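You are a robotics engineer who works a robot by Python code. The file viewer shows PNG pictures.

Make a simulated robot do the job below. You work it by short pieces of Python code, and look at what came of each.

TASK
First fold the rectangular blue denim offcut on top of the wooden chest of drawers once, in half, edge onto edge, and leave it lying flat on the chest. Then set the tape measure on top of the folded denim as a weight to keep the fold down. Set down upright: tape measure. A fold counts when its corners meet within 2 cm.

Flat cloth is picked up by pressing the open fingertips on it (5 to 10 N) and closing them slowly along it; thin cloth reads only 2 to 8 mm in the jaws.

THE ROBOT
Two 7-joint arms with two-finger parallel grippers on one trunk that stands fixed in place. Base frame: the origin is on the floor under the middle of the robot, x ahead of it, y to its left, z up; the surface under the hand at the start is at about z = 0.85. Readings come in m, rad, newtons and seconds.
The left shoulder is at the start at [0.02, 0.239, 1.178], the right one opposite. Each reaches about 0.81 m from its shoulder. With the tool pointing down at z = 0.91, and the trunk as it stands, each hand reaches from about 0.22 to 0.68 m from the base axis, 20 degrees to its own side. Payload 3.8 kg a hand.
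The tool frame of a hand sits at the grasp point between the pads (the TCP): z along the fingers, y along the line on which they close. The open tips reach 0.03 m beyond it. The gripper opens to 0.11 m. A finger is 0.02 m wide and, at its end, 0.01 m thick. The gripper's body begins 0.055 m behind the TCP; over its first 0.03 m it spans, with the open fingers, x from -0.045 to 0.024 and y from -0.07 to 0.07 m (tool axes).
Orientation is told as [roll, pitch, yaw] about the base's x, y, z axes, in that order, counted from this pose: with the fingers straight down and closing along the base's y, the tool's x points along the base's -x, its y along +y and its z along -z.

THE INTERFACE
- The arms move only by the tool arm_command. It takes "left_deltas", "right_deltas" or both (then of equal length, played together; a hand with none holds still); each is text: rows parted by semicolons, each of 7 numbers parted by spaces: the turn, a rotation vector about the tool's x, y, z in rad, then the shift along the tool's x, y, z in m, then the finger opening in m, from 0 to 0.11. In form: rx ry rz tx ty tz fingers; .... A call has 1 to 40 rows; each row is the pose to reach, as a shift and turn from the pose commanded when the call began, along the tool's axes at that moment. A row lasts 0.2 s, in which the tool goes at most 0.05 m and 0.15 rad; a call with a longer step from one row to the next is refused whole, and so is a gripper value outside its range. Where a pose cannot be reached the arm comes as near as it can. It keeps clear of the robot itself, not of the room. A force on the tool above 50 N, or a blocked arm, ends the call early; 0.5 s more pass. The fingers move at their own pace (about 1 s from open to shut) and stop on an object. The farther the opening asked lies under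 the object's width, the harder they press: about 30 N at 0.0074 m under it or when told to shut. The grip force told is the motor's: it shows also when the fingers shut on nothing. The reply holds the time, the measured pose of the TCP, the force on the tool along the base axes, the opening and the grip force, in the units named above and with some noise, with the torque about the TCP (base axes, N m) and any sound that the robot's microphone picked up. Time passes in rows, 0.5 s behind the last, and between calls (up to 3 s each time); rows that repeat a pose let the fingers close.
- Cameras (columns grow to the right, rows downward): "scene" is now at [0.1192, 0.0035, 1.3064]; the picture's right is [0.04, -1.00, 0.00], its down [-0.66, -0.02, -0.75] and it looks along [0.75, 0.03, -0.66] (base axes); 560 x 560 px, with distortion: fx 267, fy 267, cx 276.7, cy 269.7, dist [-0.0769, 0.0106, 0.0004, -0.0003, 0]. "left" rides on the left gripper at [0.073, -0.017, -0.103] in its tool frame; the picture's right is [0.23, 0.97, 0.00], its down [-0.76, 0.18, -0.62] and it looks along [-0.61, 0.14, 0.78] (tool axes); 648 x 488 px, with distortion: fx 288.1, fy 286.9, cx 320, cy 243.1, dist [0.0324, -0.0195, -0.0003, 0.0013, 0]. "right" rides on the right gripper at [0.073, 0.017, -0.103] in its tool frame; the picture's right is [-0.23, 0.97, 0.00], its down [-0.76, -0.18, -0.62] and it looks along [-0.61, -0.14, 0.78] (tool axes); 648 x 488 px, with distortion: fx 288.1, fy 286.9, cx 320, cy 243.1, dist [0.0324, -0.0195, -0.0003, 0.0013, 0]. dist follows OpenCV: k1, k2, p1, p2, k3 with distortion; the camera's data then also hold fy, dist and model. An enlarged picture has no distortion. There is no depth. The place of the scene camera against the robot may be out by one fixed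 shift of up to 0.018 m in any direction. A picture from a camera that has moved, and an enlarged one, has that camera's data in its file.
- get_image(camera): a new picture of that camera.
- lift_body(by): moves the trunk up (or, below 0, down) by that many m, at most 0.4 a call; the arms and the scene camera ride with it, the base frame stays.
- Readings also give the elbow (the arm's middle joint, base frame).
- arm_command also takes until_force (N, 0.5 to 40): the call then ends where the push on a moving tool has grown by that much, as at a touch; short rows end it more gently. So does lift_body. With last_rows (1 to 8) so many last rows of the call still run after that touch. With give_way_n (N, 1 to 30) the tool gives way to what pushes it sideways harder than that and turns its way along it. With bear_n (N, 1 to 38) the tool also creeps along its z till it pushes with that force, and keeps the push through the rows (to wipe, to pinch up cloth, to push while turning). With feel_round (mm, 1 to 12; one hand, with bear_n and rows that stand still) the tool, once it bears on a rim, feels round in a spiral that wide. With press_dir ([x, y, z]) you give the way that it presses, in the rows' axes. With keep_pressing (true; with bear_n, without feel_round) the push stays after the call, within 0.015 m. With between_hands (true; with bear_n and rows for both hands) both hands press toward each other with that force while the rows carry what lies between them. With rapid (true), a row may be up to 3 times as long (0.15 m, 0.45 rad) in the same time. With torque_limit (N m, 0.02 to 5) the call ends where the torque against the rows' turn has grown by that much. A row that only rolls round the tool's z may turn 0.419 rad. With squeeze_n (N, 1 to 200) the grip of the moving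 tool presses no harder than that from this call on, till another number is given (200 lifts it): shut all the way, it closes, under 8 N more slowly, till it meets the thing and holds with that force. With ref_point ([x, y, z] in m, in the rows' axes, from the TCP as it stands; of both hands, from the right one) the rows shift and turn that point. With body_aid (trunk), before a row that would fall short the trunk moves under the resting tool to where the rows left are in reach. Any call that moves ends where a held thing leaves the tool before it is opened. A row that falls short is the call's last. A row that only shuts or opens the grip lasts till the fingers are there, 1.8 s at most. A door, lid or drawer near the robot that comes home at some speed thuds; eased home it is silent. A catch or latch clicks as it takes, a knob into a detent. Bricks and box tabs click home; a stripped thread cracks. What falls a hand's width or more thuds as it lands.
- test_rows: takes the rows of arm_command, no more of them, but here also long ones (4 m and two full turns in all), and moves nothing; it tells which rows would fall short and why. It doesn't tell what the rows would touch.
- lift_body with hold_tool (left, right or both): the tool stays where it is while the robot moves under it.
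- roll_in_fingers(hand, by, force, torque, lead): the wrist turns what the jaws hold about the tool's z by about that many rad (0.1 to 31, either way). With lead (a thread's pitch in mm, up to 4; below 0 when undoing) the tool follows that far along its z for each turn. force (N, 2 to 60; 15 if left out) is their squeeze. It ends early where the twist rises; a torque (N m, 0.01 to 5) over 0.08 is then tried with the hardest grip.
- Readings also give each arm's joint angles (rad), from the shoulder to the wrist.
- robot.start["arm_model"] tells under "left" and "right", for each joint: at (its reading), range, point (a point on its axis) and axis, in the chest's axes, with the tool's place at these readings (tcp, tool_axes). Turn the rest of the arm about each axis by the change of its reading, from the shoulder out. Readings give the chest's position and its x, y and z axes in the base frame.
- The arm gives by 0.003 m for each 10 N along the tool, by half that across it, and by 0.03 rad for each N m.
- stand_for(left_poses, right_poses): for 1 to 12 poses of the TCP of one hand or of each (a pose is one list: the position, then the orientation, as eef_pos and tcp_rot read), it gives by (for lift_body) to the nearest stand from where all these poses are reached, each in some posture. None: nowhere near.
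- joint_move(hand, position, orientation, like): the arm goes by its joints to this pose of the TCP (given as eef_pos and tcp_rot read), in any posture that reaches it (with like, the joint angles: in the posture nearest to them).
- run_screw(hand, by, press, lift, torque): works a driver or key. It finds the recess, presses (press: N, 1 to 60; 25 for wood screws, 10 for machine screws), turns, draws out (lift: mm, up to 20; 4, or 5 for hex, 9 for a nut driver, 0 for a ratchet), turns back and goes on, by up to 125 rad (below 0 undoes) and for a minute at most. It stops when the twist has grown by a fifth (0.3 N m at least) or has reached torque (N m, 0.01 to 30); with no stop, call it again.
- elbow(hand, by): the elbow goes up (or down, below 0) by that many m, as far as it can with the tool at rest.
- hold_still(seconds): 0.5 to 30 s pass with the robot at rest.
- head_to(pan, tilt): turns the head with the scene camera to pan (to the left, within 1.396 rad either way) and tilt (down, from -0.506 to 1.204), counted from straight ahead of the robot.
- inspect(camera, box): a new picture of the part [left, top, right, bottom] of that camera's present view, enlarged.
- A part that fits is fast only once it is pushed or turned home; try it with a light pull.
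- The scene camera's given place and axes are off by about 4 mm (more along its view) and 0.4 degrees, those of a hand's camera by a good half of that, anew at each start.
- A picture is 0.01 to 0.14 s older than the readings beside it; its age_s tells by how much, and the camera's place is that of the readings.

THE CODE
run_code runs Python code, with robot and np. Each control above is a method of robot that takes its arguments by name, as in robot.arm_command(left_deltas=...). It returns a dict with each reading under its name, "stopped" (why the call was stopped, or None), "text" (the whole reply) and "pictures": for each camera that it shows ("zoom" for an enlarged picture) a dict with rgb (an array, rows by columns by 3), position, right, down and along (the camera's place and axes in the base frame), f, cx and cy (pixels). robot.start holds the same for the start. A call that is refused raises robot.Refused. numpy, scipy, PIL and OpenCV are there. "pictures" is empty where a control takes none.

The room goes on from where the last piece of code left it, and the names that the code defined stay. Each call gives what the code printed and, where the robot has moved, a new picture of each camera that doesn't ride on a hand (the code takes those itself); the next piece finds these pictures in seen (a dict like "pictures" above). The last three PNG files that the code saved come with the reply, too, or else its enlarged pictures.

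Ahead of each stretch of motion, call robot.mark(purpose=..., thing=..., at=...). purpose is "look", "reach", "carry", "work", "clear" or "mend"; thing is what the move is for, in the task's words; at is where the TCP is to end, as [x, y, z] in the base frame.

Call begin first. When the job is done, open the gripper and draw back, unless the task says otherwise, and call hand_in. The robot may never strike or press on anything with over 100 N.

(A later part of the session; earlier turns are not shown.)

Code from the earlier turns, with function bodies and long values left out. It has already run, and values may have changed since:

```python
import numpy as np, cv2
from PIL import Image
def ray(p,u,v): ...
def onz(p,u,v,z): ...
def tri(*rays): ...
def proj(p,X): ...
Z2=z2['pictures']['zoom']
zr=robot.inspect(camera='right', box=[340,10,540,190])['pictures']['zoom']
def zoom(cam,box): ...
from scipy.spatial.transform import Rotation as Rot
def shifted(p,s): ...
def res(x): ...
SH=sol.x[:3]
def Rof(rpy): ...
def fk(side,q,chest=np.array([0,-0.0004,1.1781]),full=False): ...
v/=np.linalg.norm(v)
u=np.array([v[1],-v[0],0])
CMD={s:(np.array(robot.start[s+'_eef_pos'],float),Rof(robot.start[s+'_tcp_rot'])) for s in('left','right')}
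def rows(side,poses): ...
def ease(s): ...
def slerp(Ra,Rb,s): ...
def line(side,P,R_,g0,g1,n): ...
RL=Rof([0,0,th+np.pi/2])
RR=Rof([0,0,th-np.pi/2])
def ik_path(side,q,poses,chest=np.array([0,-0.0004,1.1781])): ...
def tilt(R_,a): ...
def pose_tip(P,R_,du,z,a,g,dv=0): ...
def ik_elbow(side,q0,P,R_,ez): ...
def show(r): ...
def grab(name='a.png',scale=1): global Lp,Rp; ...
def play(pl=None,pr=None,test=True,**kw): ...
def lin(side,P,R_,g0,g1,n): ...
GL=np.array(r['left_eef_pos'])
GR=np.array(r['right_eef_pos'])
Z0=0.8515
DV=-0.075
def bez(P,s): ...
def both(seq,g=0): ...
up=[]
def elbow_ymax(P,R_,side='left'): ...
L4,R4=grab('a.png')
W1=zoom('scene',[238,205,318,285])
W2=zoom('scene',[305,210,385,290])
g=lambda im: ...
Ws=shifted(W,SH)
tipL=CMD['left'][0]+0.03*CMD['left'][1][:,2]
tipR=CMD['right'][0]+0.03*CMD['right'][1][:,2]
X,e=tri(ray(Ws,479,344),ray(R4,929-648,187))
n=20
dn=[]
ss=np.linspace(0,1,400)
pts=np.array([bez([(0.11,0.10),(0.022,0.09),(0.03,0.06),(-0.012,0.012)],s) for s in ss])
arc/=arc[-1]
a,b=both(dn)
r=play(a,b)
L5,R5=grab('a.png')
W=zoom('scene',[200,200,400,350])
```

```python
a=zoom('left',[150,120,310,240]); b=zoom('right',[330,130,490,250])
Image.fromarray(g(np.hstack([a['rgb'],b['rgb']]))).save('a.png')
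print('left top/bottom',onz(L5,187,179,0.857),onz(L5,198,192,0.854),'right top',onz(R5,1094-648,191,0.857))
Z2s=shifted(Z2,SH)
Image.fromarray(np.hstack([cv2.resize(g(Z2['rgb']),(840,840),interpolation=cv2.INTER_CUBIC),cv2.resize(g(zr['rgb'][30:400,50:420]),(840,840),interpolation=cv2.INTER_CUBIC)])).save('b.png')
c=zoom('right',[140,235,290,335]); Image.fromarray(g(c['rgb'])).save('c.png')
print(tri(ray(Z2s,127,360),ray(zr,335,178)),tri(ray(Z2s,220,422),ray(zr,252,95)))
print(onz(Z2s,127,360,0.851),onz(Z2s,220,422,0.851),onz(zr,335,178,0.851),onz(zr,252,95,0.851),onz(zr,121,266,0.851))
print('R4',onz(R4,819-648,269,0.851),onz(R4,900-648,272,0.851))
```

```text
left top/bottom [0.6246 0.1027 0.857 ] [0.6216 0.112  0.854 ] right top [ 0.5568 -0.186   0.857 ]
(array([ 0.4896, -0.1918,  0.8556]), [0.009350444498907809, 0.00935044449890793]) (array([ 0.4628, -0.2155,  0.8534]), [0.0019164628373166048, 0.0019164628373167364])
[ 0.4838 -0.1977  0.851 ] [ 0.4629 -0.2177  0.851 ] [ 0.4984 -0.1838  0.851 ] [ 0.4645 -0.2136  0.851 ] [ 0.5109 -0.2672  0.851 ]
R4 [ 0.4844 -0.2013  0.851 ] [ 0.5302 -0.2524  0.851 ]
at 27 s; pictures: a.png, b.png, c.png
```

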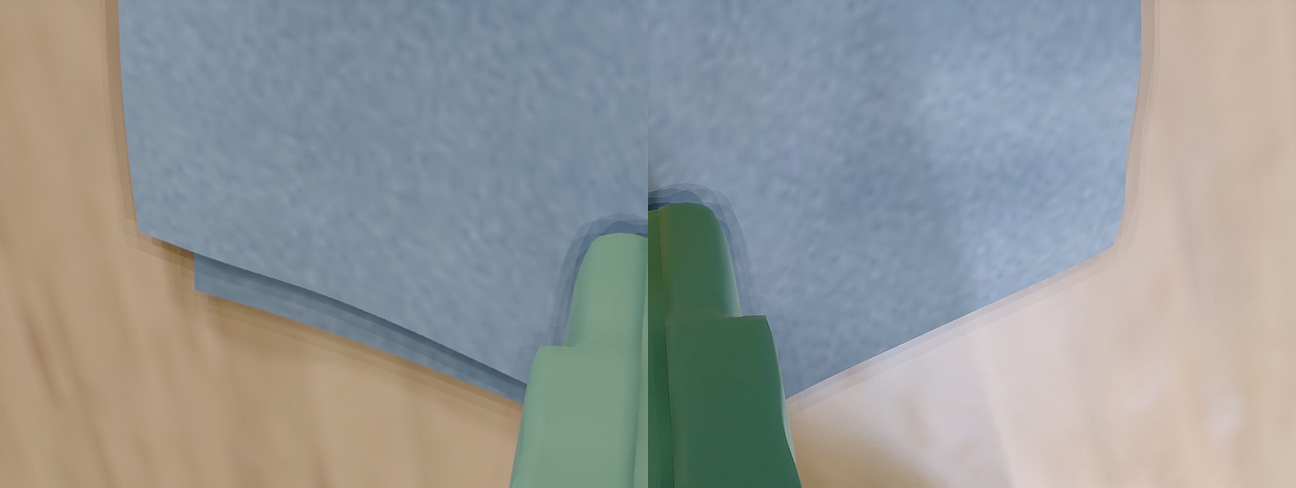

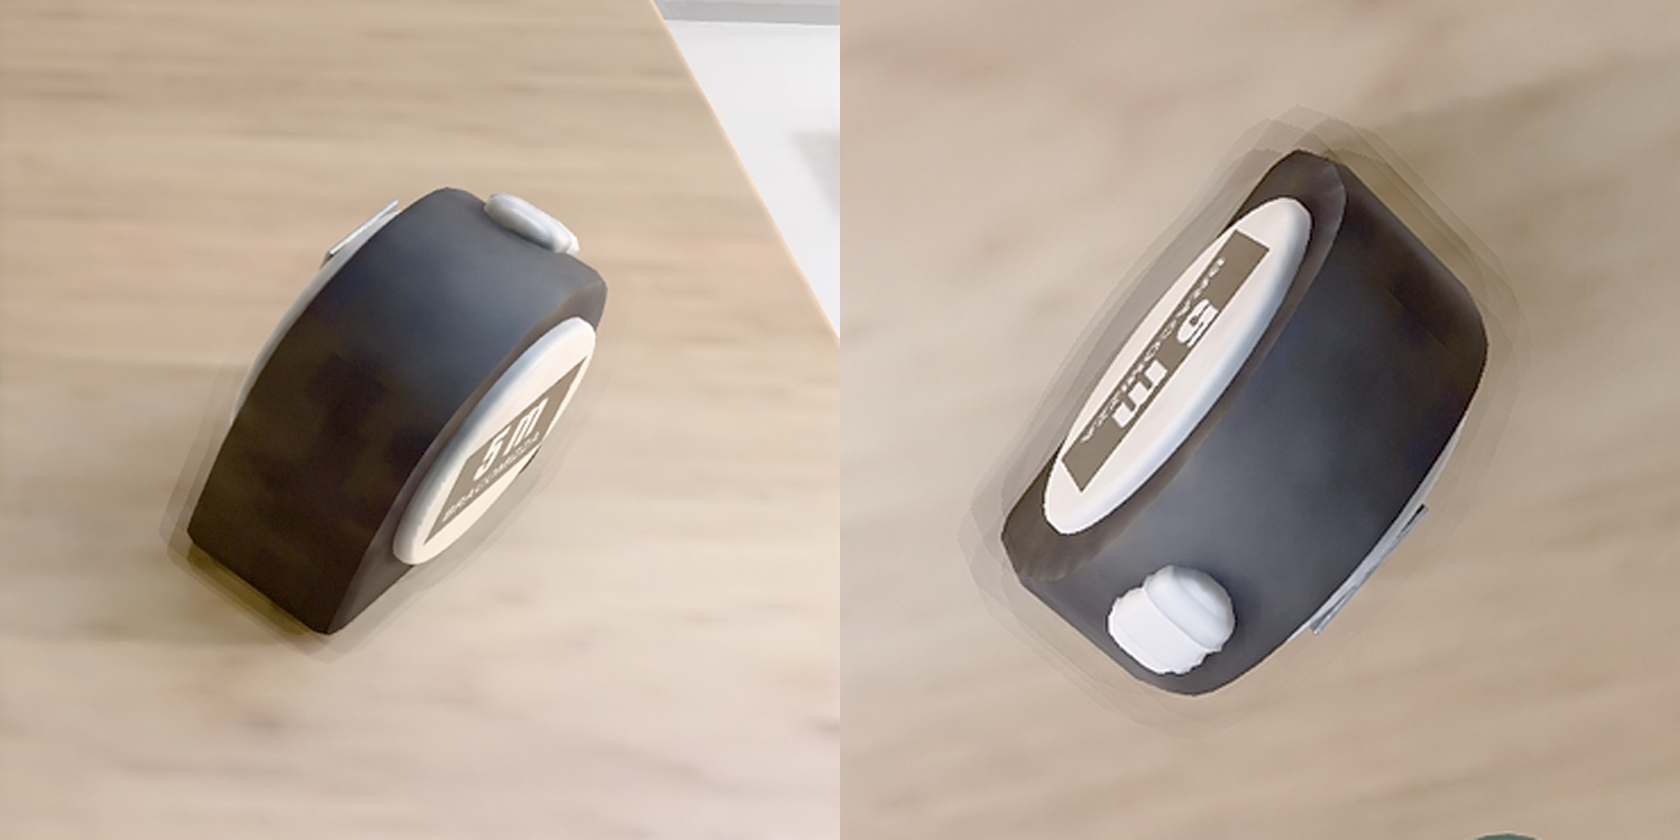

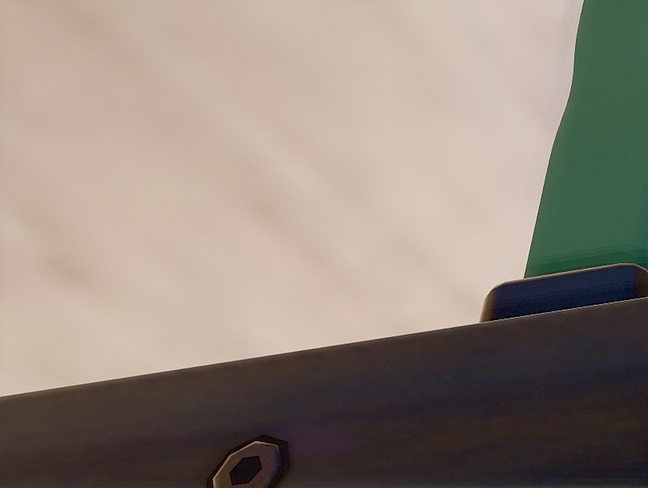

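```python
from scipy.interpolate import PchipInterpolator
for s in('left','right'): CMD[s]=(np.array(r[s+'_eef_pos'],float),CMD[s][1])
def spline(side,keys):
    # keys: (row, P, R, g); row 0 is the present pose
    P0,Ra=CMD[side]; t=[k[0] for k in keys]
    Y=[np.r_[k[1],Rot.from_matrix(Ra.T@k[2]).as_rotvec(),k[3]] for k in keys]
    f=PchipInterpolator([t[0]-1]+t+[t[-1]+1],np.array([Y[0]]+Y+[Y[-1]]))
    return [(f(i)[:3],Ra@Rot.from_rotvec(f(i)[3:6]).as_matrix(),float(np.clip(f(i)[6],0,0.11))) for i in range(1,t[-1]+1)]
TC=np.array([0.4975,-0.2335]); TY=np.radians(-48.6); RT=Rof([0,0,TY])
def relkeys(side):
    P,R_=CMD[side]; zz=np.array([0,0,1.])
    return [(0,P,R_,0.006),(2,P+0.001*zz,R_,0.022),(4,P-0.002*u+0.007*zz,R_,0.04),(8,P-0.012*u+0.045*zz,R_,0.055)]
PRn=CMD['right'][0]
kl=relkeys('left')+[(21,np.array([0.57,0.17,1.04]),Rof([0,0,0.35]),0.08)]
kr=relkeys('right')+[(13,PRn+np.array([0.003,-0.02,0.092]),slerp(CMD['right'][1],RT,0.35),0.07),(21,np.r_[TC,0.975],RT,0.075)]
a=spline('left',kl); b=spline('right',kr)
print([round(float(elbow_ymax(p[0],p[1])),3) for p in a])
print(np.array([p[0]+0.03*p[1][:,2] for p in b])[::2])
robot.mark(purpose='clear',thing='blue denim offcut',at=[float(x) for x in b[-1][0]])
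r=play(a,b)
L6,R6=grab('a.png')
W=zoom('scene',[210,220,420,350]); Image.fromarray(W['rgb']).save('b.png')
```

```text
[0.364, 0.364, 0.365, 0.366, 0.368, 0.371, 0.374, 0.376, 0.377, 0.379, 0.38, 0.38, 0.379, 0.376, 0.371, 0.365, 0.359, 0.352, 0.347, 0.342, 0.341]
[[ 0.4852 -0.1401  0.8607]
 [ 0.4845 -0.1399  0.8636]
 [ 0.481  -0.1391  0.874 ]
 [ 0.4748 -0.1377  0.895 ]
 [ 0.4744 -0.1386  0.9163]
 [ 0.4797 -0.1468  0.9399]
 [ 0.4852 -0.1583  0.9515]
 [ 0.4893 -0.1763  0.9503]
 [ 0.4933 -0.2013  0.948 ]
 [ 0.4963 -0.2238  0.9459]
 [ 0.4975 -0.2335  0.945 ]]
t: 32.2
left_eef_pos: [0.5698, 0.1689, 1.0399]
left_tcp_rot: [0.003, -0.004, 0.35]
left_force: [-0.5, 0.2, 0.0]
left_torque: [0.01, -0.03, 0.0]
left_finger_gap: 0.0795
left_gripper_force: 0.0
left_joint angles: [1.468, 0.379, -1.192, 1.129, -1.813, 1.834, -2.094]
left_elbow: [0.3277, 0.3322, 1.1583]
right_eef_pos: [0.4973, -0.2329, 0.9749]
right_tcp_rot: [-0.001, 0.003, -0.85]
right_force: [0.4, 0.0, 0.5]
right_torque: [0.01, 0.02, 0.0]
right_finger_gap: 0.0748
right_gripper_force: 0.2
right_joint angles: [1.457, 0.74, -1.454, 1.585, -1.651, 1.611, -1.456]
right_elbow: [0.2762, -0.4349, 1.156]
left joints allow a turn about the tool's z of: [0.873, -5.061]
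right joints allow a turn about the tool's z of: [4.363, -1.396]
trunk travel left (down, up): [-0.275, 0.295]
chest position: [0.0007, -0.0002, 1.1806]
chest axes: [[1.0, 0.0, -0.0001], [0.0, 1.0, 0.0], [0.0001, 0.0, 1.0]]
head pan, tilt: [0.035, 0.728]
at 32 s; pictures: scene, a.png, b.png
```

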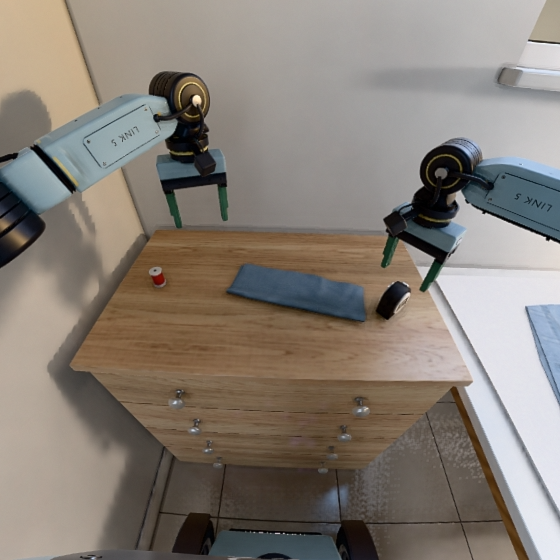

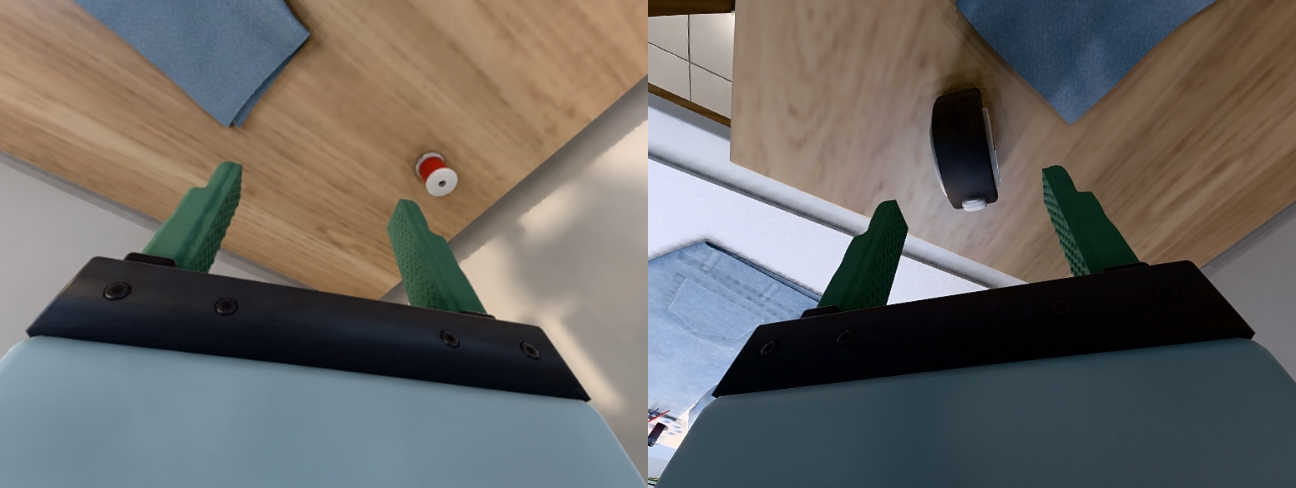

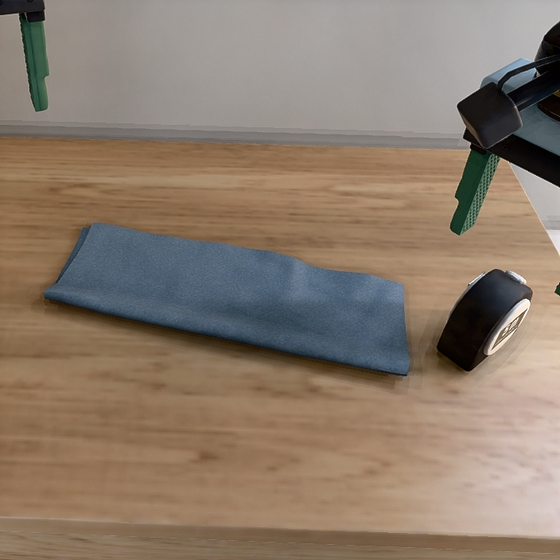

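```python
a=zoom('left',[190,10,340,140]); b=zoom('right',[290,0,510,150])
Image.fromarray(g(np.hstack([a['rgb'],b['rgb']]))).save('a.png')
W1=zoom('scene',[220,245,290,315]); W2=zoom('scene',[310,265,380,335])
Image.fromarray(g(np.hstack([cv2.resize(W1['rgb'],None,fx=1.4,fy=1.4,interpolation=cv2.INTER_CUBIC),cv2.resize(W2['rgb'],None,fx=1.4,fy=1.4,interpolation=cv2.INTER_CUBIC)]))).save('b.png')
c=zoom('right',[230,70,410,230]); Image.fromarray(g(c['rgb'])).save('c.png')
Ws=shifted(W,SH)
print('top L',tri(ray(L6,227,128),ray(Ws,95,223)),'bot L',tri(ray(L6,239,127),ray(Ws,84,227)))
print('top R',tri(ray(R6,1069-648,126),ray(Ws,404,283)))
print('crease L',tri(ray(L6,310,35),ray(Ws,44,294)),'crease R',onz(Ws,409,373,0.856))
```

```text
top L (array([0.6315, 0.1014, 0.8515]), [0.0011800933351298456, 0.0011800933351299074]) bot L (array([0.6235, 0.111 , 0.853 ]), [0.0010474656785371436, 0.0010474656785371007])
top R (array([ 0.5629, -0.1889,  0.8474]), [0.0007729808355680061, 0.0007729808355679774])
crease L (array([0.5242, 0.131 , 0.862 ]), [0.0005081899987184524, 0.0005081899987183571]) crease R [ 0.4554 -0.1678  0.856 ]
at 32 s; pictures: a.png, b.png, c.png
```

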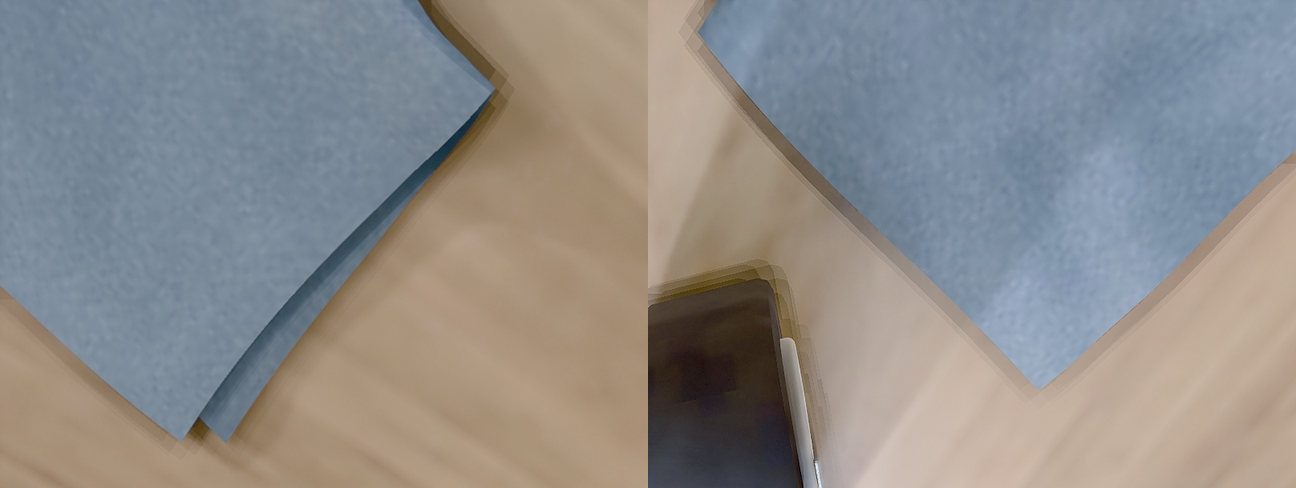

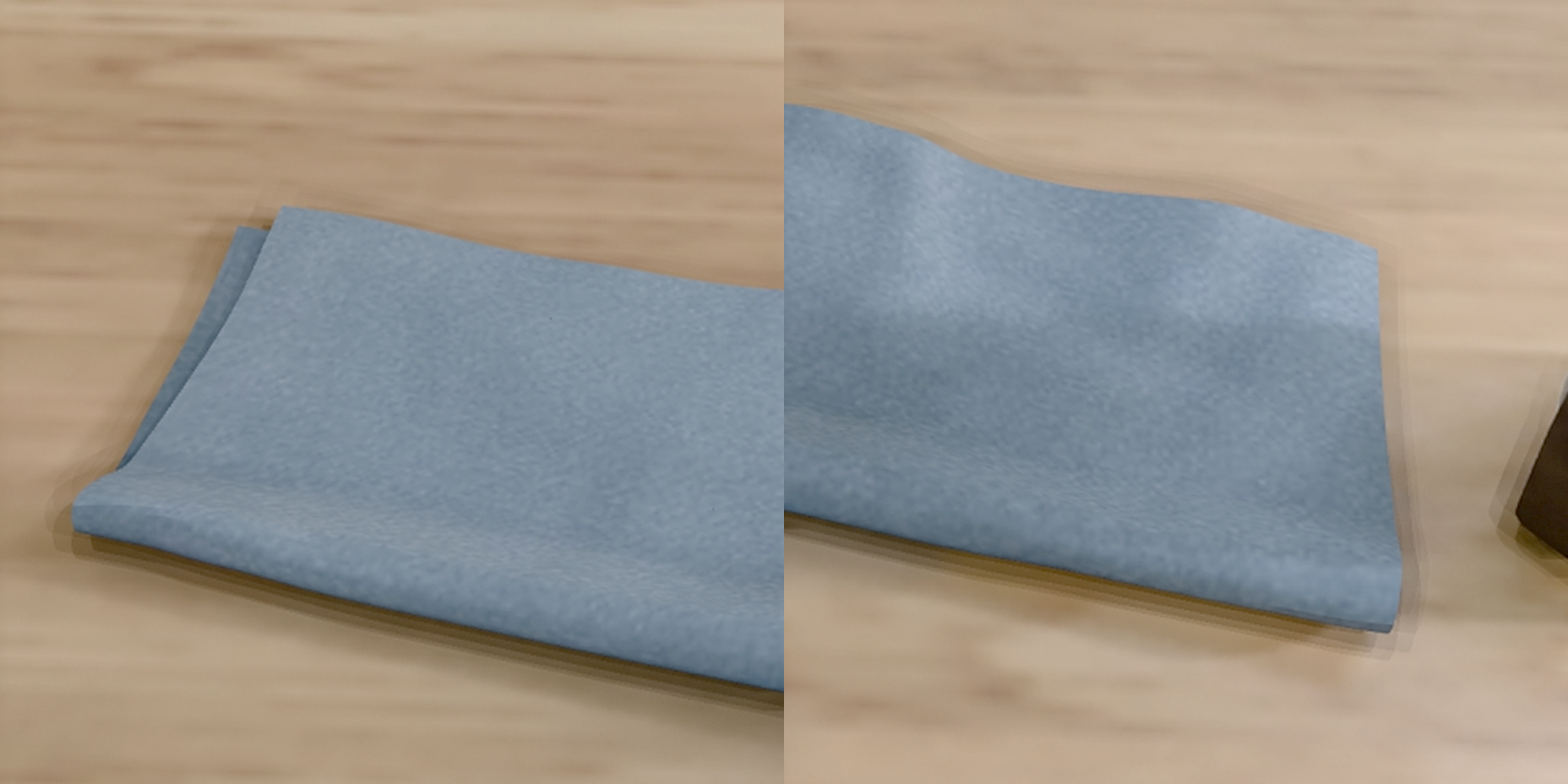

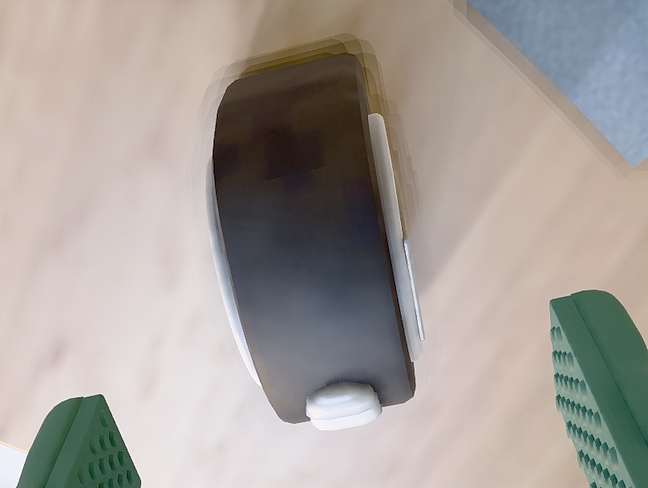

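```python
ta=np.array([np.cos(TY),np.sin(TY),0]); tn=np.array([-np.sin(TY),np.cos(TY),0]); T0=np.r_[TC,0]
def tc(X): return (round(float((X-T0)@ta),4),round(float((X-T0)@tn),4),round(float(X[2]),4))
print('base near',tc(onz(c,232,80,0.851)),tc(onz(c,352,53,0.851)))
# button top, seen from three places
X,e=tri(ray(c,342,400),ray(Z2s,535/1.5,215/1.5),ray(zr,50+(1185-840)*370/840,30+605*370/840)); print('button',tc(X),e)
X,e=tri(ray(c,423,338),ray(Z2s,397/1.5,201/1.5),ray(zr,50+(1318-840)*370/840,30+632*370/840)); print('clip far',tc(X),e)
X,e=tri(ray(c,405,240),ray(Z2s,329/1.5,252/1.5),ray(zr,50+(1425-840)*370/840,30+508*370/840)); print('clip near',tc(X),e)
X,e=tri(ray(Z2s,500/1.5,440/1.5),ray(zr,50+(1175-840)*370/840,30+365*370/840)); print('label centre',tc(X),e)
for z in(0.90,0.91): print(z,[tc(onz(c,*q,z)) for q in[(211,200),(228,300),(258,383),(384,120),(408,240),(424,358)]])
```

```text
base near (-0.0335, -0.0143, 0.851) (-0.0327, 0.0144, 0.851)
button (0.019, -0.001, 0.9146) [0.0012563886141282522, 0.0014959180866145722, 0.0011178634343735553]
clip far (0.0105, 0.019, 0.9095) [0.0018716936762201153, 0.0021947277660477327, 0.002005092826082169]
clip near (-0.0106, 0.0191, 0.9093) [0.0018198697039537044, 0.0018057406858318437, 0.0018391915177895701]
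label centre (-0.0035, -0.0172, 0.8848) [0.0018638260984701538, 0.0018638260984700531]
0.9 [(-0.0221, -0.0179, 0.9), (-0.0009, -0.0208, 0.9), (0.02, -0.02, 0.9), (-0.029, 0.0186, 0.9), (-0.0051, 0.0192, 0.9), (0.0223, 0.0181, 0.9)]
0.91 [(-0.025, -0.016, 0.91), (-0.005, -0.0187, 0.91), (0.0148, -0.0179, 0.91), (-0.0315, 0.0186, 0.91), (-0.0089, 0.0191, 0.91), (0.0169, 0.0181, 0.91)]
at 32 s; pictures: none, as the robot has not moved
```

```python
gp=np.r_[TC-0.001*ta[:2],0.898]
b=line('right',gp,RT,0.075,0.058,8)
b+=[(gp,RT,x) for x in(0.048,0.038,0.026,0.026)]
robot.mark(purpose='reach',thing='tape measure',at=[float(x) for x in gp])
r=play(None,b,squeeze_n=25)
c=robot.get_image(camera='right')['pictures']['right']; W=zoom('scene',[340,220,450,330])
Image.fromarray(g(c['rgb'])).save('a.png'); Image.fromarray(g(W['rgb'])).save('b.png')
```

```text
t: 35.5
left_eef_pos: [0.5697, 0.1688, 1.0399]
left_tcp_rot: [0.003, -0.006, 0.35]
left_force: [-0.5, -0.2, -0.1]
left_mean force: [0.05, -0.22, 0.06]
left_torque: [0.0, -0.01, 0.01]
left_finger_gap: 0.0795
left_gripper_force: 0.1
left_joint angles: [1.468, 0.379, -1.192, 1.129, -1.813, 1.834, -2.093]
left_elbow: [0.3277, 0.3322, 1.1583]
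right_eef_pos: [0.4961, -0.2291, 0.8989]
right_tcp_rot: [0.001, 0.003, -0.85]
right_force: [0.0, 0.3, 0.7]
right_mean force: [0.24, -0.02, 0.14]
right_torque: [0.0, -0.03, -0.02]
right_finger_gap: 0.0321
right_gripper_force: 22.5
right_joint angles: [1.332, 0.719, -1.501, 1.543, -1.744, 1.475, -1.468]
right_elbow: [0.2748, -0.4274, 1.123]
right joints allow a turn about the tool's z of: [4.538, -1.396]
trunk travel left (down, up): [-0.275, 0.295]
chest position: [0.0006, -0.0002, 1.1806]
chest axes: [[1.0, 0.0, 0.0], [0.0, 1.0, 0.0], [0.0, 0.0, 1.0]]
head pan, tilt: [0.035, 0.728]
at 36 s; pictures: scene, a.png, b.png
```

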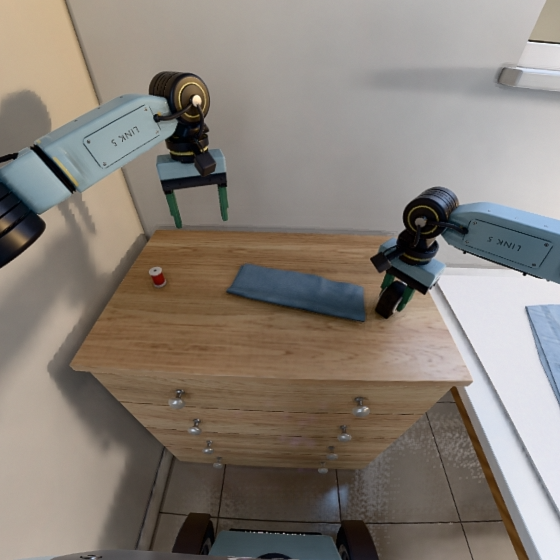

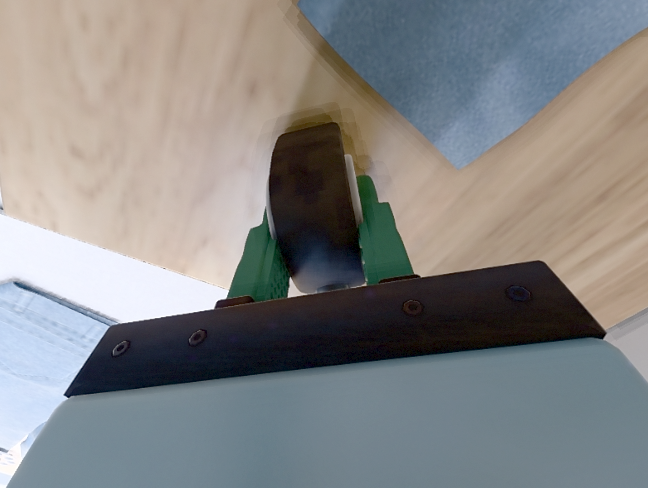

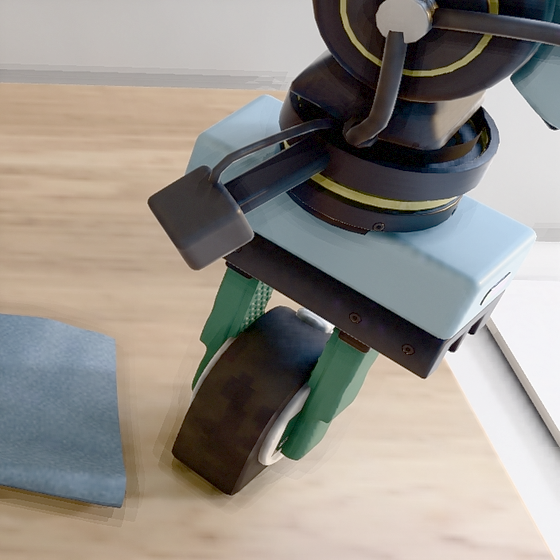

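```python
CMD['right']=(np.array(r['right_eef_pos'],float),RT)
P0=CMD['right'][0]; RP=Rof([0,0,np.radians(-70)]); PP=np.array([0.5495,-0.032,0.917])
n=16; b=[]
for i in range(1,n+1):
    s=ease(i/n)
    p=bez([P0,P0+[0.002,0.005,0.065],PP+[-0.008,-0.03,0.045],PP],s)
    b.append((p,slerp(RT,RP,ease(s)),0.026))
print(np.array([p[0] for p in b])[::2])
robot.mark(purpose='carry',thing='tape measure',at=[float(PP[0]),float(PP[1]),0.905])
r=play(None,b)
c=robot.get_image(camera='right')['pictures']['right']; W=zoom('scene',[220,210,380,340])
Image.fromarray(g(c['rgb'])).save('a.png'); Image.fromarray(g(W['rgb'])).save('b.png')
```

```text
[[ 0.4962 -0.2289  0.9011]
 [ 0.4977 -0.2239  0.9152]
 [ 0.5032 -0.2039  0.9336]
 [ 0.5139 -0.1645  0.9466]
 [ 0.5273 -0.1147  0.9489]
 [ 0.5392 -0.0706  0.9411]
 [ 0.5464 -0.0435  0.9283]
 [ 0.5492 -0.0331  0.9185]]
t: 39.2
left_eef_pos: [0.5693, 0.1698, 1.0404]
left_tcp_rot: [0.003, -0.006, 0.35]
left_force: [0.9, -0.4, -0.1]
left_torque: [0.01, -0.04, -0.02]
left_finger_gap: 0.0795
left_gripper_force: 0.1
left_joint angles: [1.468, 0.38, -1.192, 1.129, -1.813, 1.834, -2.094]
left_elbow: [0.3277, 0.3322, 1.1583]
right_eef_pos: [0.5499, -0.034, 0.9145]
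right_tcp_rot: [-0.003, -0.002, -1.22]
right_force: [-0.4, 0.1, -2.5]
right_torque: [0.04, 0.01, 0.0]
right_finger_gap: 0.0321
right_gripper_force: 22.2
right_joint angles: [1.393, 0.106, -1.492, 0.986, -1.751, 1.524, -1.045]
right_elbow: [0.3387, -0.2425, 1.1254]
right joints allow a turn about the tool's z of: [4.014, -1.92]
trunk travel left (down, up): [-0.275, 0.295]
chest position: [0.0008, -0.0002, 1.1806]
chest axes: [[1.0, 0.0, -0.0002], [0.0, 1.0, 0.0], [0.0002, 0.0, 1.0]]
head pan, tilt: [0.035, 0.728]
at 39 s; pictures: scene, a.png, b.png
```

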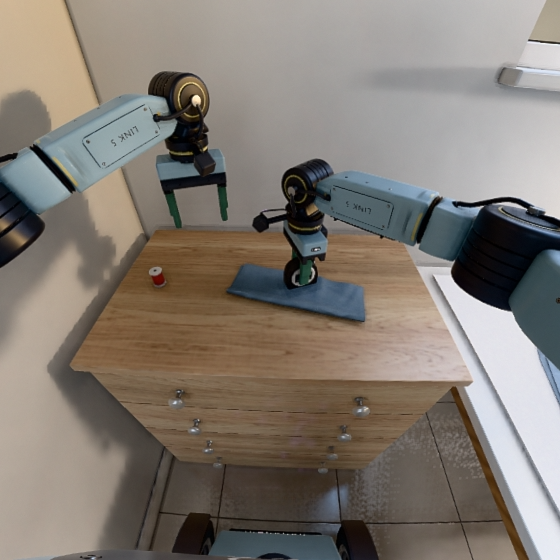

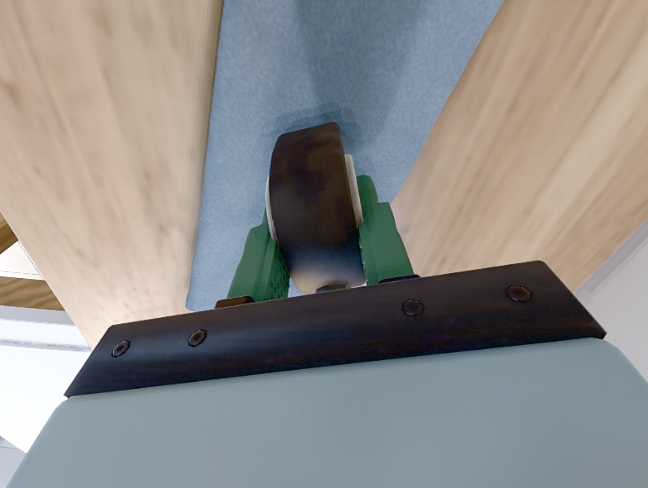

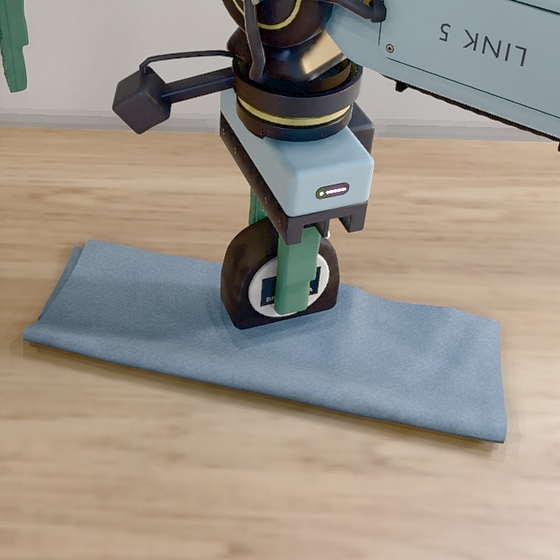

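```python
CMD['right']=(np.array(r['right_eef_pos'],float),RP); P0=CMD['right'][0]
print([round(float((onz(c,*q,z)-P0)@u),4) for q,z in[((212,100),0.860),((200,220),0.860),((440,110),0.856),((395,200),0.856)]])
b=[(P0-0.003*u*min(1,i/2)-np.array([0,0,0.002*i]),RP,0.026) for i in range(1,9)]
robot.mark(purpose='carry',thing='tape measure',at=[float(b[-1][0][0]),float(b[-1][0][1]),0.903])
r=play(None,b,until_force=2.5)
c=robot.get_image(camera='right')['pictures']['right']; W=zoom('scene',[260,230,345,315])
Image.fromarray(g(c['rgb'])).save('a.png'); Image.fromarray(g(W['rgb'])).save('b.png')
```

```text
[-0.0637, -0.0625, 0.048, 0.0528]
t: 41.2
left_eef_pos: [0.5692, 0.1699, 1.0404]
left_tcp_rot: [0.003, -0.006, 0.35]
left_force: [-0.4, -0.3, -0.8]
left_torque: [0.01, -0.02, -0.01]
left_finger_gap: 0.0795
left_gripper_force: 0.0
left_joint angles: [1.468, 0.38, -1.192, 1.129, -1.813, 1.834, -2.094]
left_elbow: [0.3277, 0.3322, 1.1583]
right_eef_pos: [0.5486, -0.0351, 0.8994]
right_tcp_rot: [-0.001, 0.0, -1.22]
right_force: [-0.6, 0.1, -1.5]
right_torque: [0.0, -0.03, -0.02]
right_finger_gap: 0.0321
right_gripper_force: 22.4
right_joint angles: [1.368, 0.11, -1.504, 0.993, -1.763, 1.499, -1.038]
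right_elbow: [0.3356, -0.2436, 1.1185]
right joints allow a turn about the tool's z of: [4.014, -1.92]
trunk travel left (down, up): [-0.275, 0.295]
chest position: [0.0007, -0.0002, 1.1806]
chest axes: [[1.0, 0.0, -0.0001], [0.0, 1.0, 0.0], [0.0001, 0.0, 1.0]]
head pan, tilt: [0.035, 0.728]
at 41 s; pictures: scene, a.png, b.png
```

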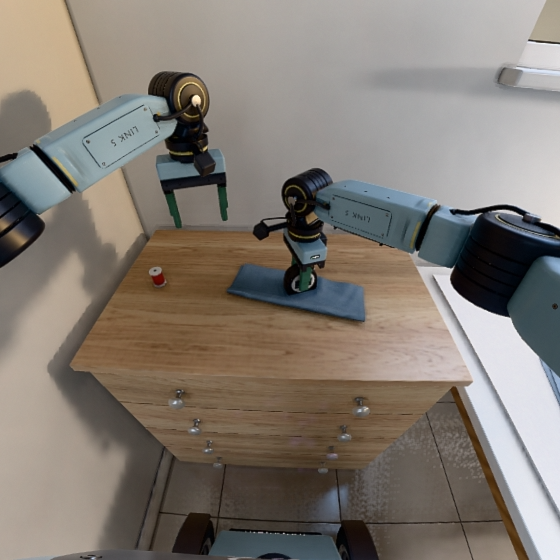

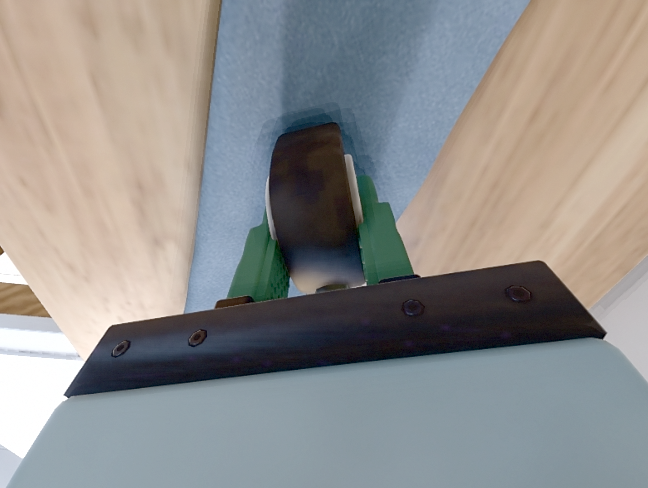

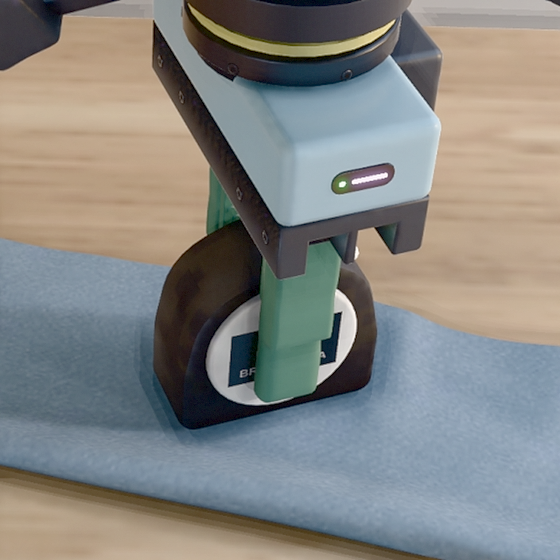

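```python
P0=CMD['right'][0].copy()
b=[(P0-np.array([0,0,0.001*i]),RP,0.026) for i in range(1,7)]+[(P0-np.array([0,0,0.006]),RP,0.026)]
robot.mark(purpose='carry',thing='tape measure',at=[float(x) for x in b[-1][0]])
r=play(None,b,until_force=2.5)
W=zoom('scene',[260,230,345,315]); Image.fromarray(g(W['rgb'])).save('b.png')
```

```text
t: 42.4
left_eef_pos: [0.5692, 0.1699, 1.0404]
left_tcp_rot: [0.003, -0.006, 0.35]
left_force: [0.2, 0.3, -0.3]
left_torque: [0.02, 0.01, 0.02]
left_finger_gap: 0.0795
left_gripper_force: 0.0
left_joint angles: [1.468, 0.38, -1.192, 1.129, -1.813, 1.834, -2.094]
left_elbow: [0.3277, 0.3322, 1.1583]
right_eef_pos: [0.5487, -0.035, 0.8994]
right_tcp_rot: [-0.003, -0.002, -1.22]
right_force: [-0.4, 0.6, -2.4]
right_torque: [0.01, 0.0, 0.03]
right_finger_gap: 0.0321
right_gripper_force: 22.6
right_joint angles: [1.368, 0.108, -1.504, 0.991, -1.763, 1.499, -1.04]
right_elbow: [0.3356, -0.2436, 1.1185]
right joints allow a turn about the tool's z of: [4.363, -1.92]
trunk travel left (down, up): [-0.278, 0.292]
chest position: [0.0007, -0.0002, 1.1806]
chest axes: [[1.0, 0.0, -0.0001], [0.0, 1.0, 0.0], [0.0001, 0.0, 1.0]]
head pan, tilt: [0.035, 0.728]
stopped in row 3 (right hand): the force on the tool changed by as much as was asked; the commanded pose now lies on the row's line, as far along as the tool got
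at 42 s; pictures: scene, b.png
```

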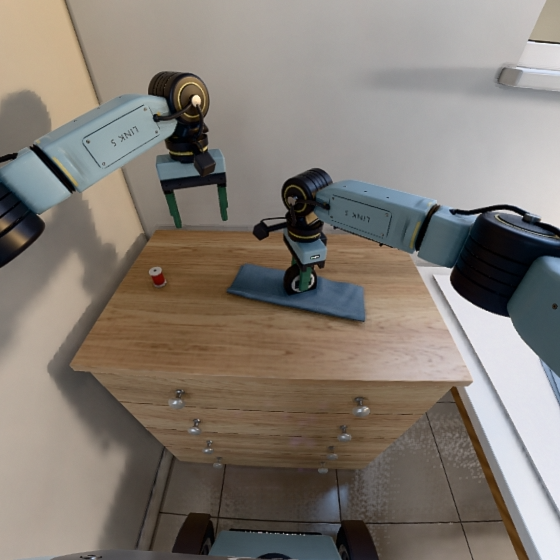

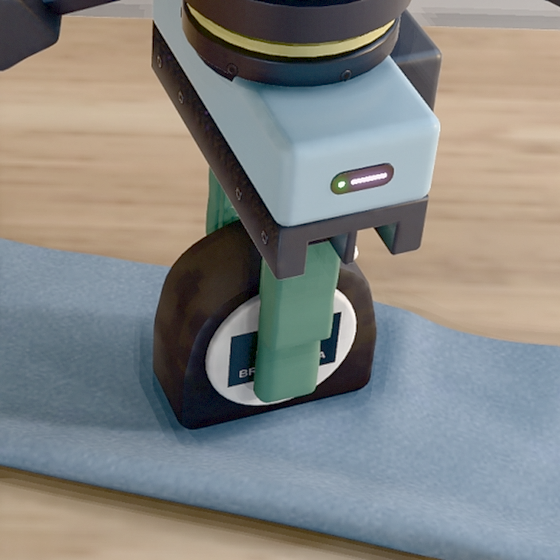

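```python
P0=CMD['right'][0].copy(); Pd=P0-np.array([0,0,0.001])
b=[(Pd,RP,0.026),(Pd,RP,0.036),(Pd,RP,0.044),(Pd,RP,0.054),(Pd,RP,0.066)]
robot.mark(purpose='clear',thing='tape measure',at=[float(x) for x in Pd])
r=play(None,b,test=False)
c=robot.get_image(camera='right')['pictures']['right']; W=zoom('scene',[260,230,345,315])
Image.fromarray(g(c['rgb'])).save('a.png'); Image.fromarray(g(W['rgb'])).save('b.png')
```

```text
t: 43.8
left_eef_pos: [0.5691, 0.1699, 1.0404]
left_tcp_rot: [0.003, -0.006, 0.35]
left_force: [0.6, -0.1, -0.6]
left_mean force: [0.19, 0.02, -0.17]
left_torque: [0.0, -0.01, -0.02]
left_finger_gap: 0.0795
left_gripper_force: 0.1
left_joint angles: [1.468, 0.38, -1.192, 1.129, -1.813, 1.834, -2.094]
left_elbow: [0.3277, 0.3322, 1.1583]
right_eef_pos: [0.5474, -0.0348, 0.8988]
right_tcp_rot: [-0.001, -0.002, -1.22]
right_force: [0.0, 0.0, -0.4]
right_mean force: [0.04, -0.12, -0.06]
right_torque: [-0.03, 0.03, 0.02]
right_finger_gap: 0.0659
right_gripper_force: 0.1
right_joint angles: [1.367, 0.108, -1.504, 0.988, -1.765, 1.497, -1.042]
right_elbow: [0.3368, -0.2426, 1.1167]
right joints allow a turn about the tool's z of: [4.363, -1.92]
trunk travel left (down, up): [-0.278, 0.292]
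chest position: [0.0006, -0.0002, 1.1806]
chest axes: [[1.0, 0.0, 0.0], [0.0, 1.0, 0.0], [0.0, 0.0, 1.0]]
head pan, tilt: [0.035, 0.728]
at 44 s; pictures: scene, a.png, b.png
```

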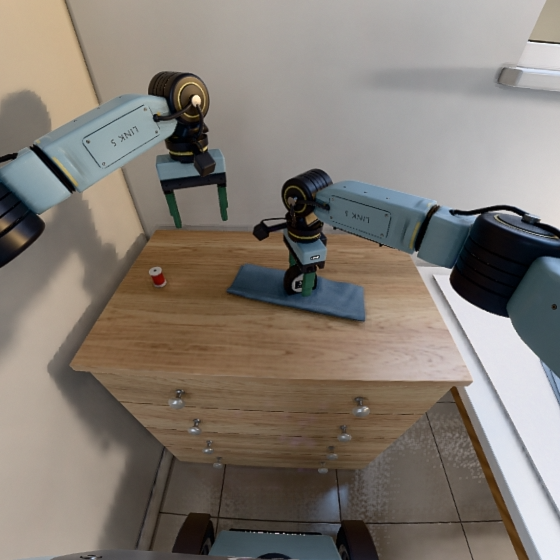

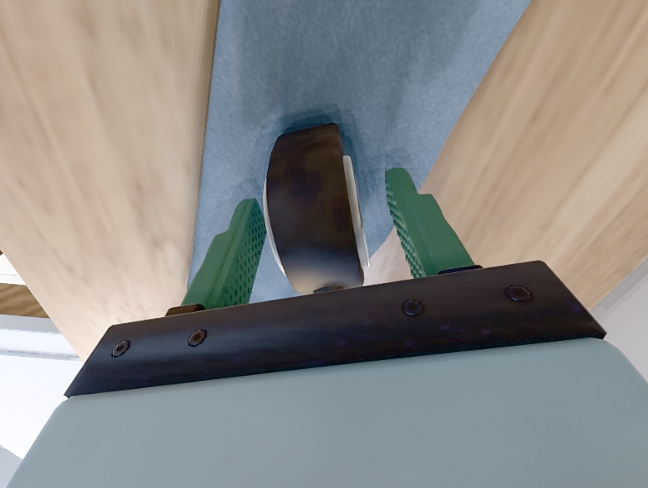

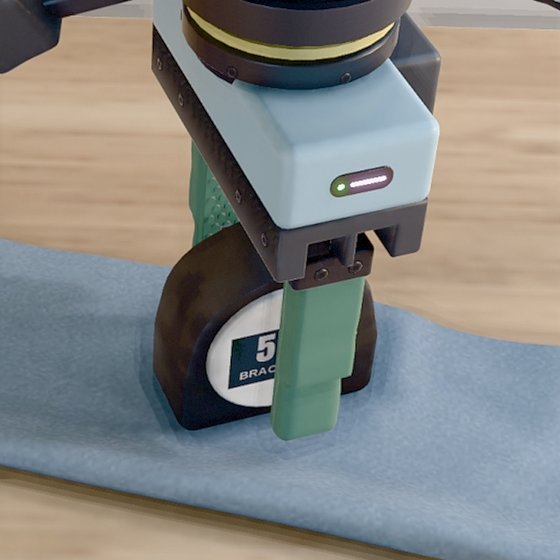

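```python
P0=CMD['right'][0].copy(); Pe=np.array([0.49,-0.31,1.03]); Re=Rof([0,0,0.0])
b=spline('right',[(0,P0,RP,0.066),(6,P0+[0,0,0.075],RP,0.085),(9,P0+[-0.008,-0.035,0.112],slerp(RP,Re,0.13),0.10),(21,Pe,Re,0.11)])
robot.mark(purpose='clear',thing='tape measure',at=[float(x) for x in Pe])
r=play(None,b)
L7,R7=grab('a.png')
W=zoom('scene',[215,220,385,350]); Image.fromarray(g(cv2.resize(W['rgb'],None,fx=1.6,fy=1.6,interpolation=cv2.INTER_CUBIC))).save('b.png')
pc=proj(R7,[0.52,-0.17,0.855]); a=zoom('left',[190,10,340,140]); c=zoom('right',[max(0,pc[0]-80),max(0,pc[1]-75),min(648,pc[0]+80),pc[1]+75])
Image.fromarray(g(np.hstack([a['rgb'],c['rgb']]))).save('c.png')
```

```text
t: 48.3
left_eef_pos: [0.5691, 0.1698, 1.0405]
left_tcp_rot: [0.003, -0.006, 0.35]
left_force: [-0.2, 0.3, -0.6]
left_torque: [0.02, -0.01, -0.02]
left_finger_gap: 0.0795
left_gripper_force: 0.1
left_joint angles: [1.468, 0.38, -1.192, 1.129, -1.813, 1.834, -2.094]
left_elbow: [0.3277, 0.3322, 1.1583]
right_eef_pos: [0.4892, -0.3093, 1.0303]
right_tcp_rot: [0.002, -0.004, -0.004]
right_force: [-0.6, -0.3, -0.4]
right_torque: [-0.01, -0.02, -0.05]
right_finger_gap: 0.1087
right_gripper_force: 0.1
right_joint angles: [1.524, 0.904, -1.381, 1.599, -1.597, 1.719, -2.449]
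right_elbow: [0.2376, -0.4732, 1.1767]
right joints allow a turn about the tool's z of: [5.411, -0.524]
trunk travel left (down, up): [-0.278, 0.292]
chest position: [0.0005, -0.0003, 1.1806]
chest axes: [[1.0, 0.0, 0.0001], [0.0, 1.0, 0.0001], [-0.0001, -0.0001, 1.0]]
head pan, tilt: [0.035, 0.728]
at 48 s; pictures: scene, a.png, b.png, c.png
```

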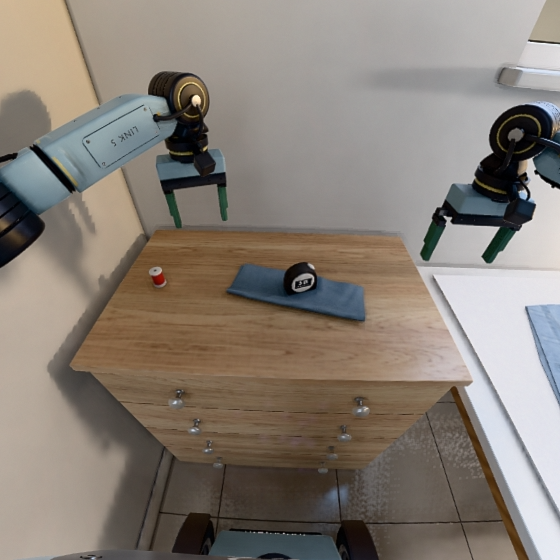

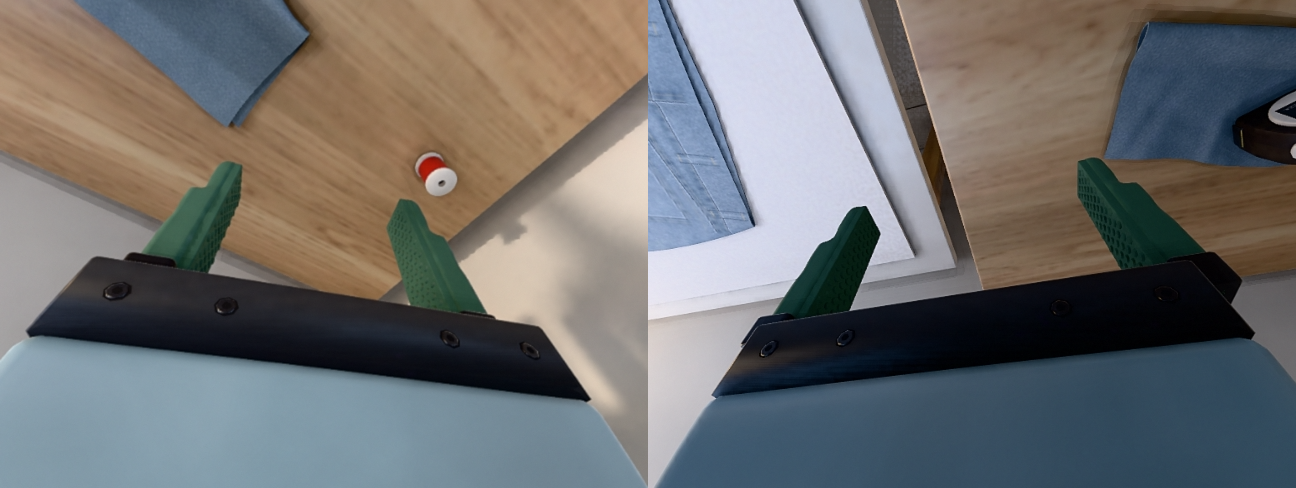

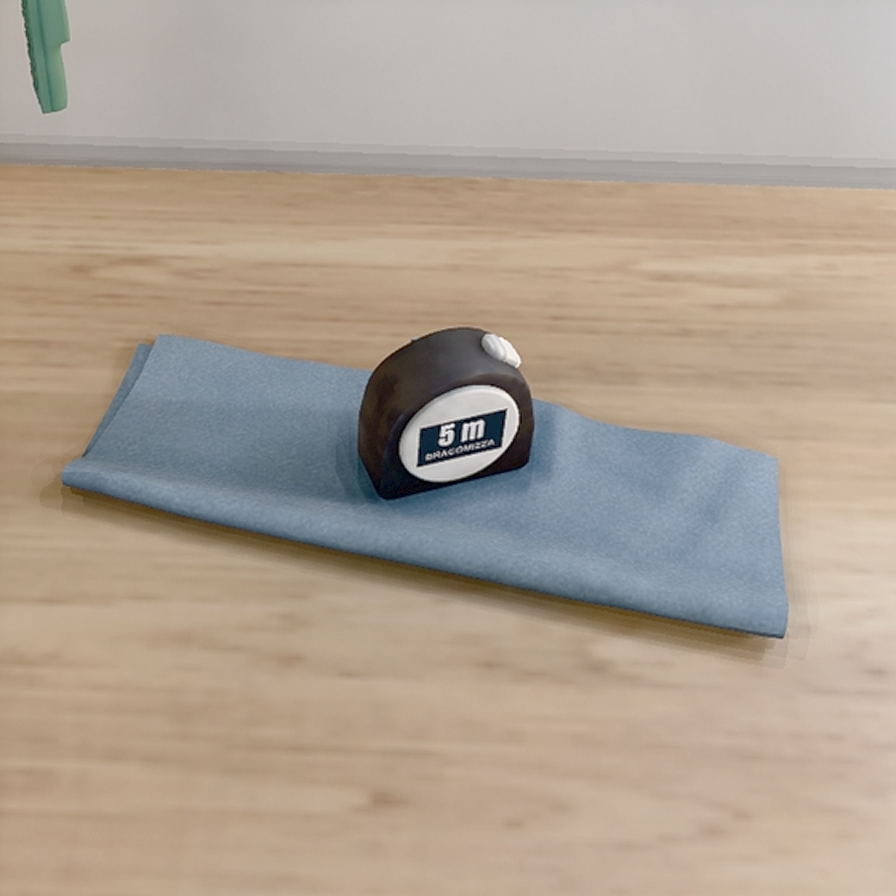

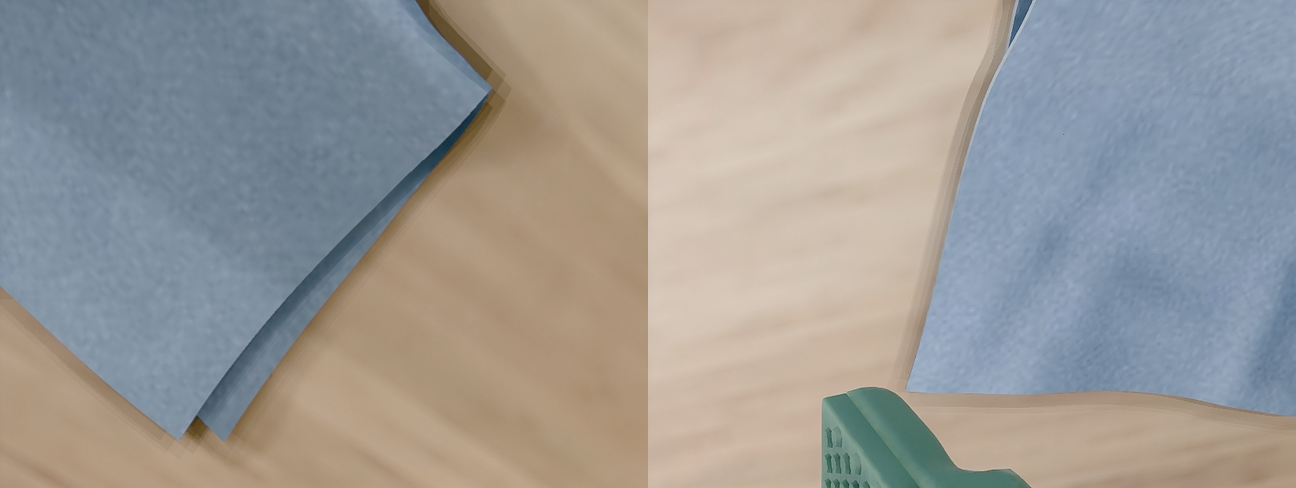

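```python
tL=onz(a,179,441,0.855); bL=onz(a,223,442,0.853); print('left gap',np.linalg.norm(tL-bL),(tL-bL)@u,(tL-bL)@v)
Ws=shifted(W,SH)
tR=onz(c,907-648,390,0.854); cL,_=tri(ray(a,491,90),ray(Ws,62/1.6,472/1.6)); cR,e=tri(ray(R7,1148-648,23),ray(Ws,786/1.6,628/1.6))
print('top layer reach left/right',np.linalg.norm((tL-cL)[:2]),np.linalg.norm((tR-cR)[:2]),'lower left',np.linalg.norm((bL-cL)[:2]),cL,cR,e)
bR=bL-(tL-tR)/np.linalg.norm(tL-tR)*0.297
print('top edge',np.linalg.norm(tL-tR),'right gap inferred',np.linalg.norm(bR-tR))
print('spool',onz(L7,441,183,0.8941))
```

```text
left gap 0.010903825895075363 0.007105098443495958 -0.008025646096006684
top layer reach left/right 0.11007353008488815 0.10810873839447872 lower left 0.10301880865779776 [0.5236 0.1297 0.8656] [ 0.4538 -0.1647  0.8628] [0.0010291627435142343, 0.0010291627435141451]
top edge 0.29571014433696136 right gap inferred 0.010005572701936992
spool [0.5507 0.2945 0.8941]
at 48 s; pictures: none, as the robot has not moved
```

Request:
hand_in()

```text
Handed in.
```

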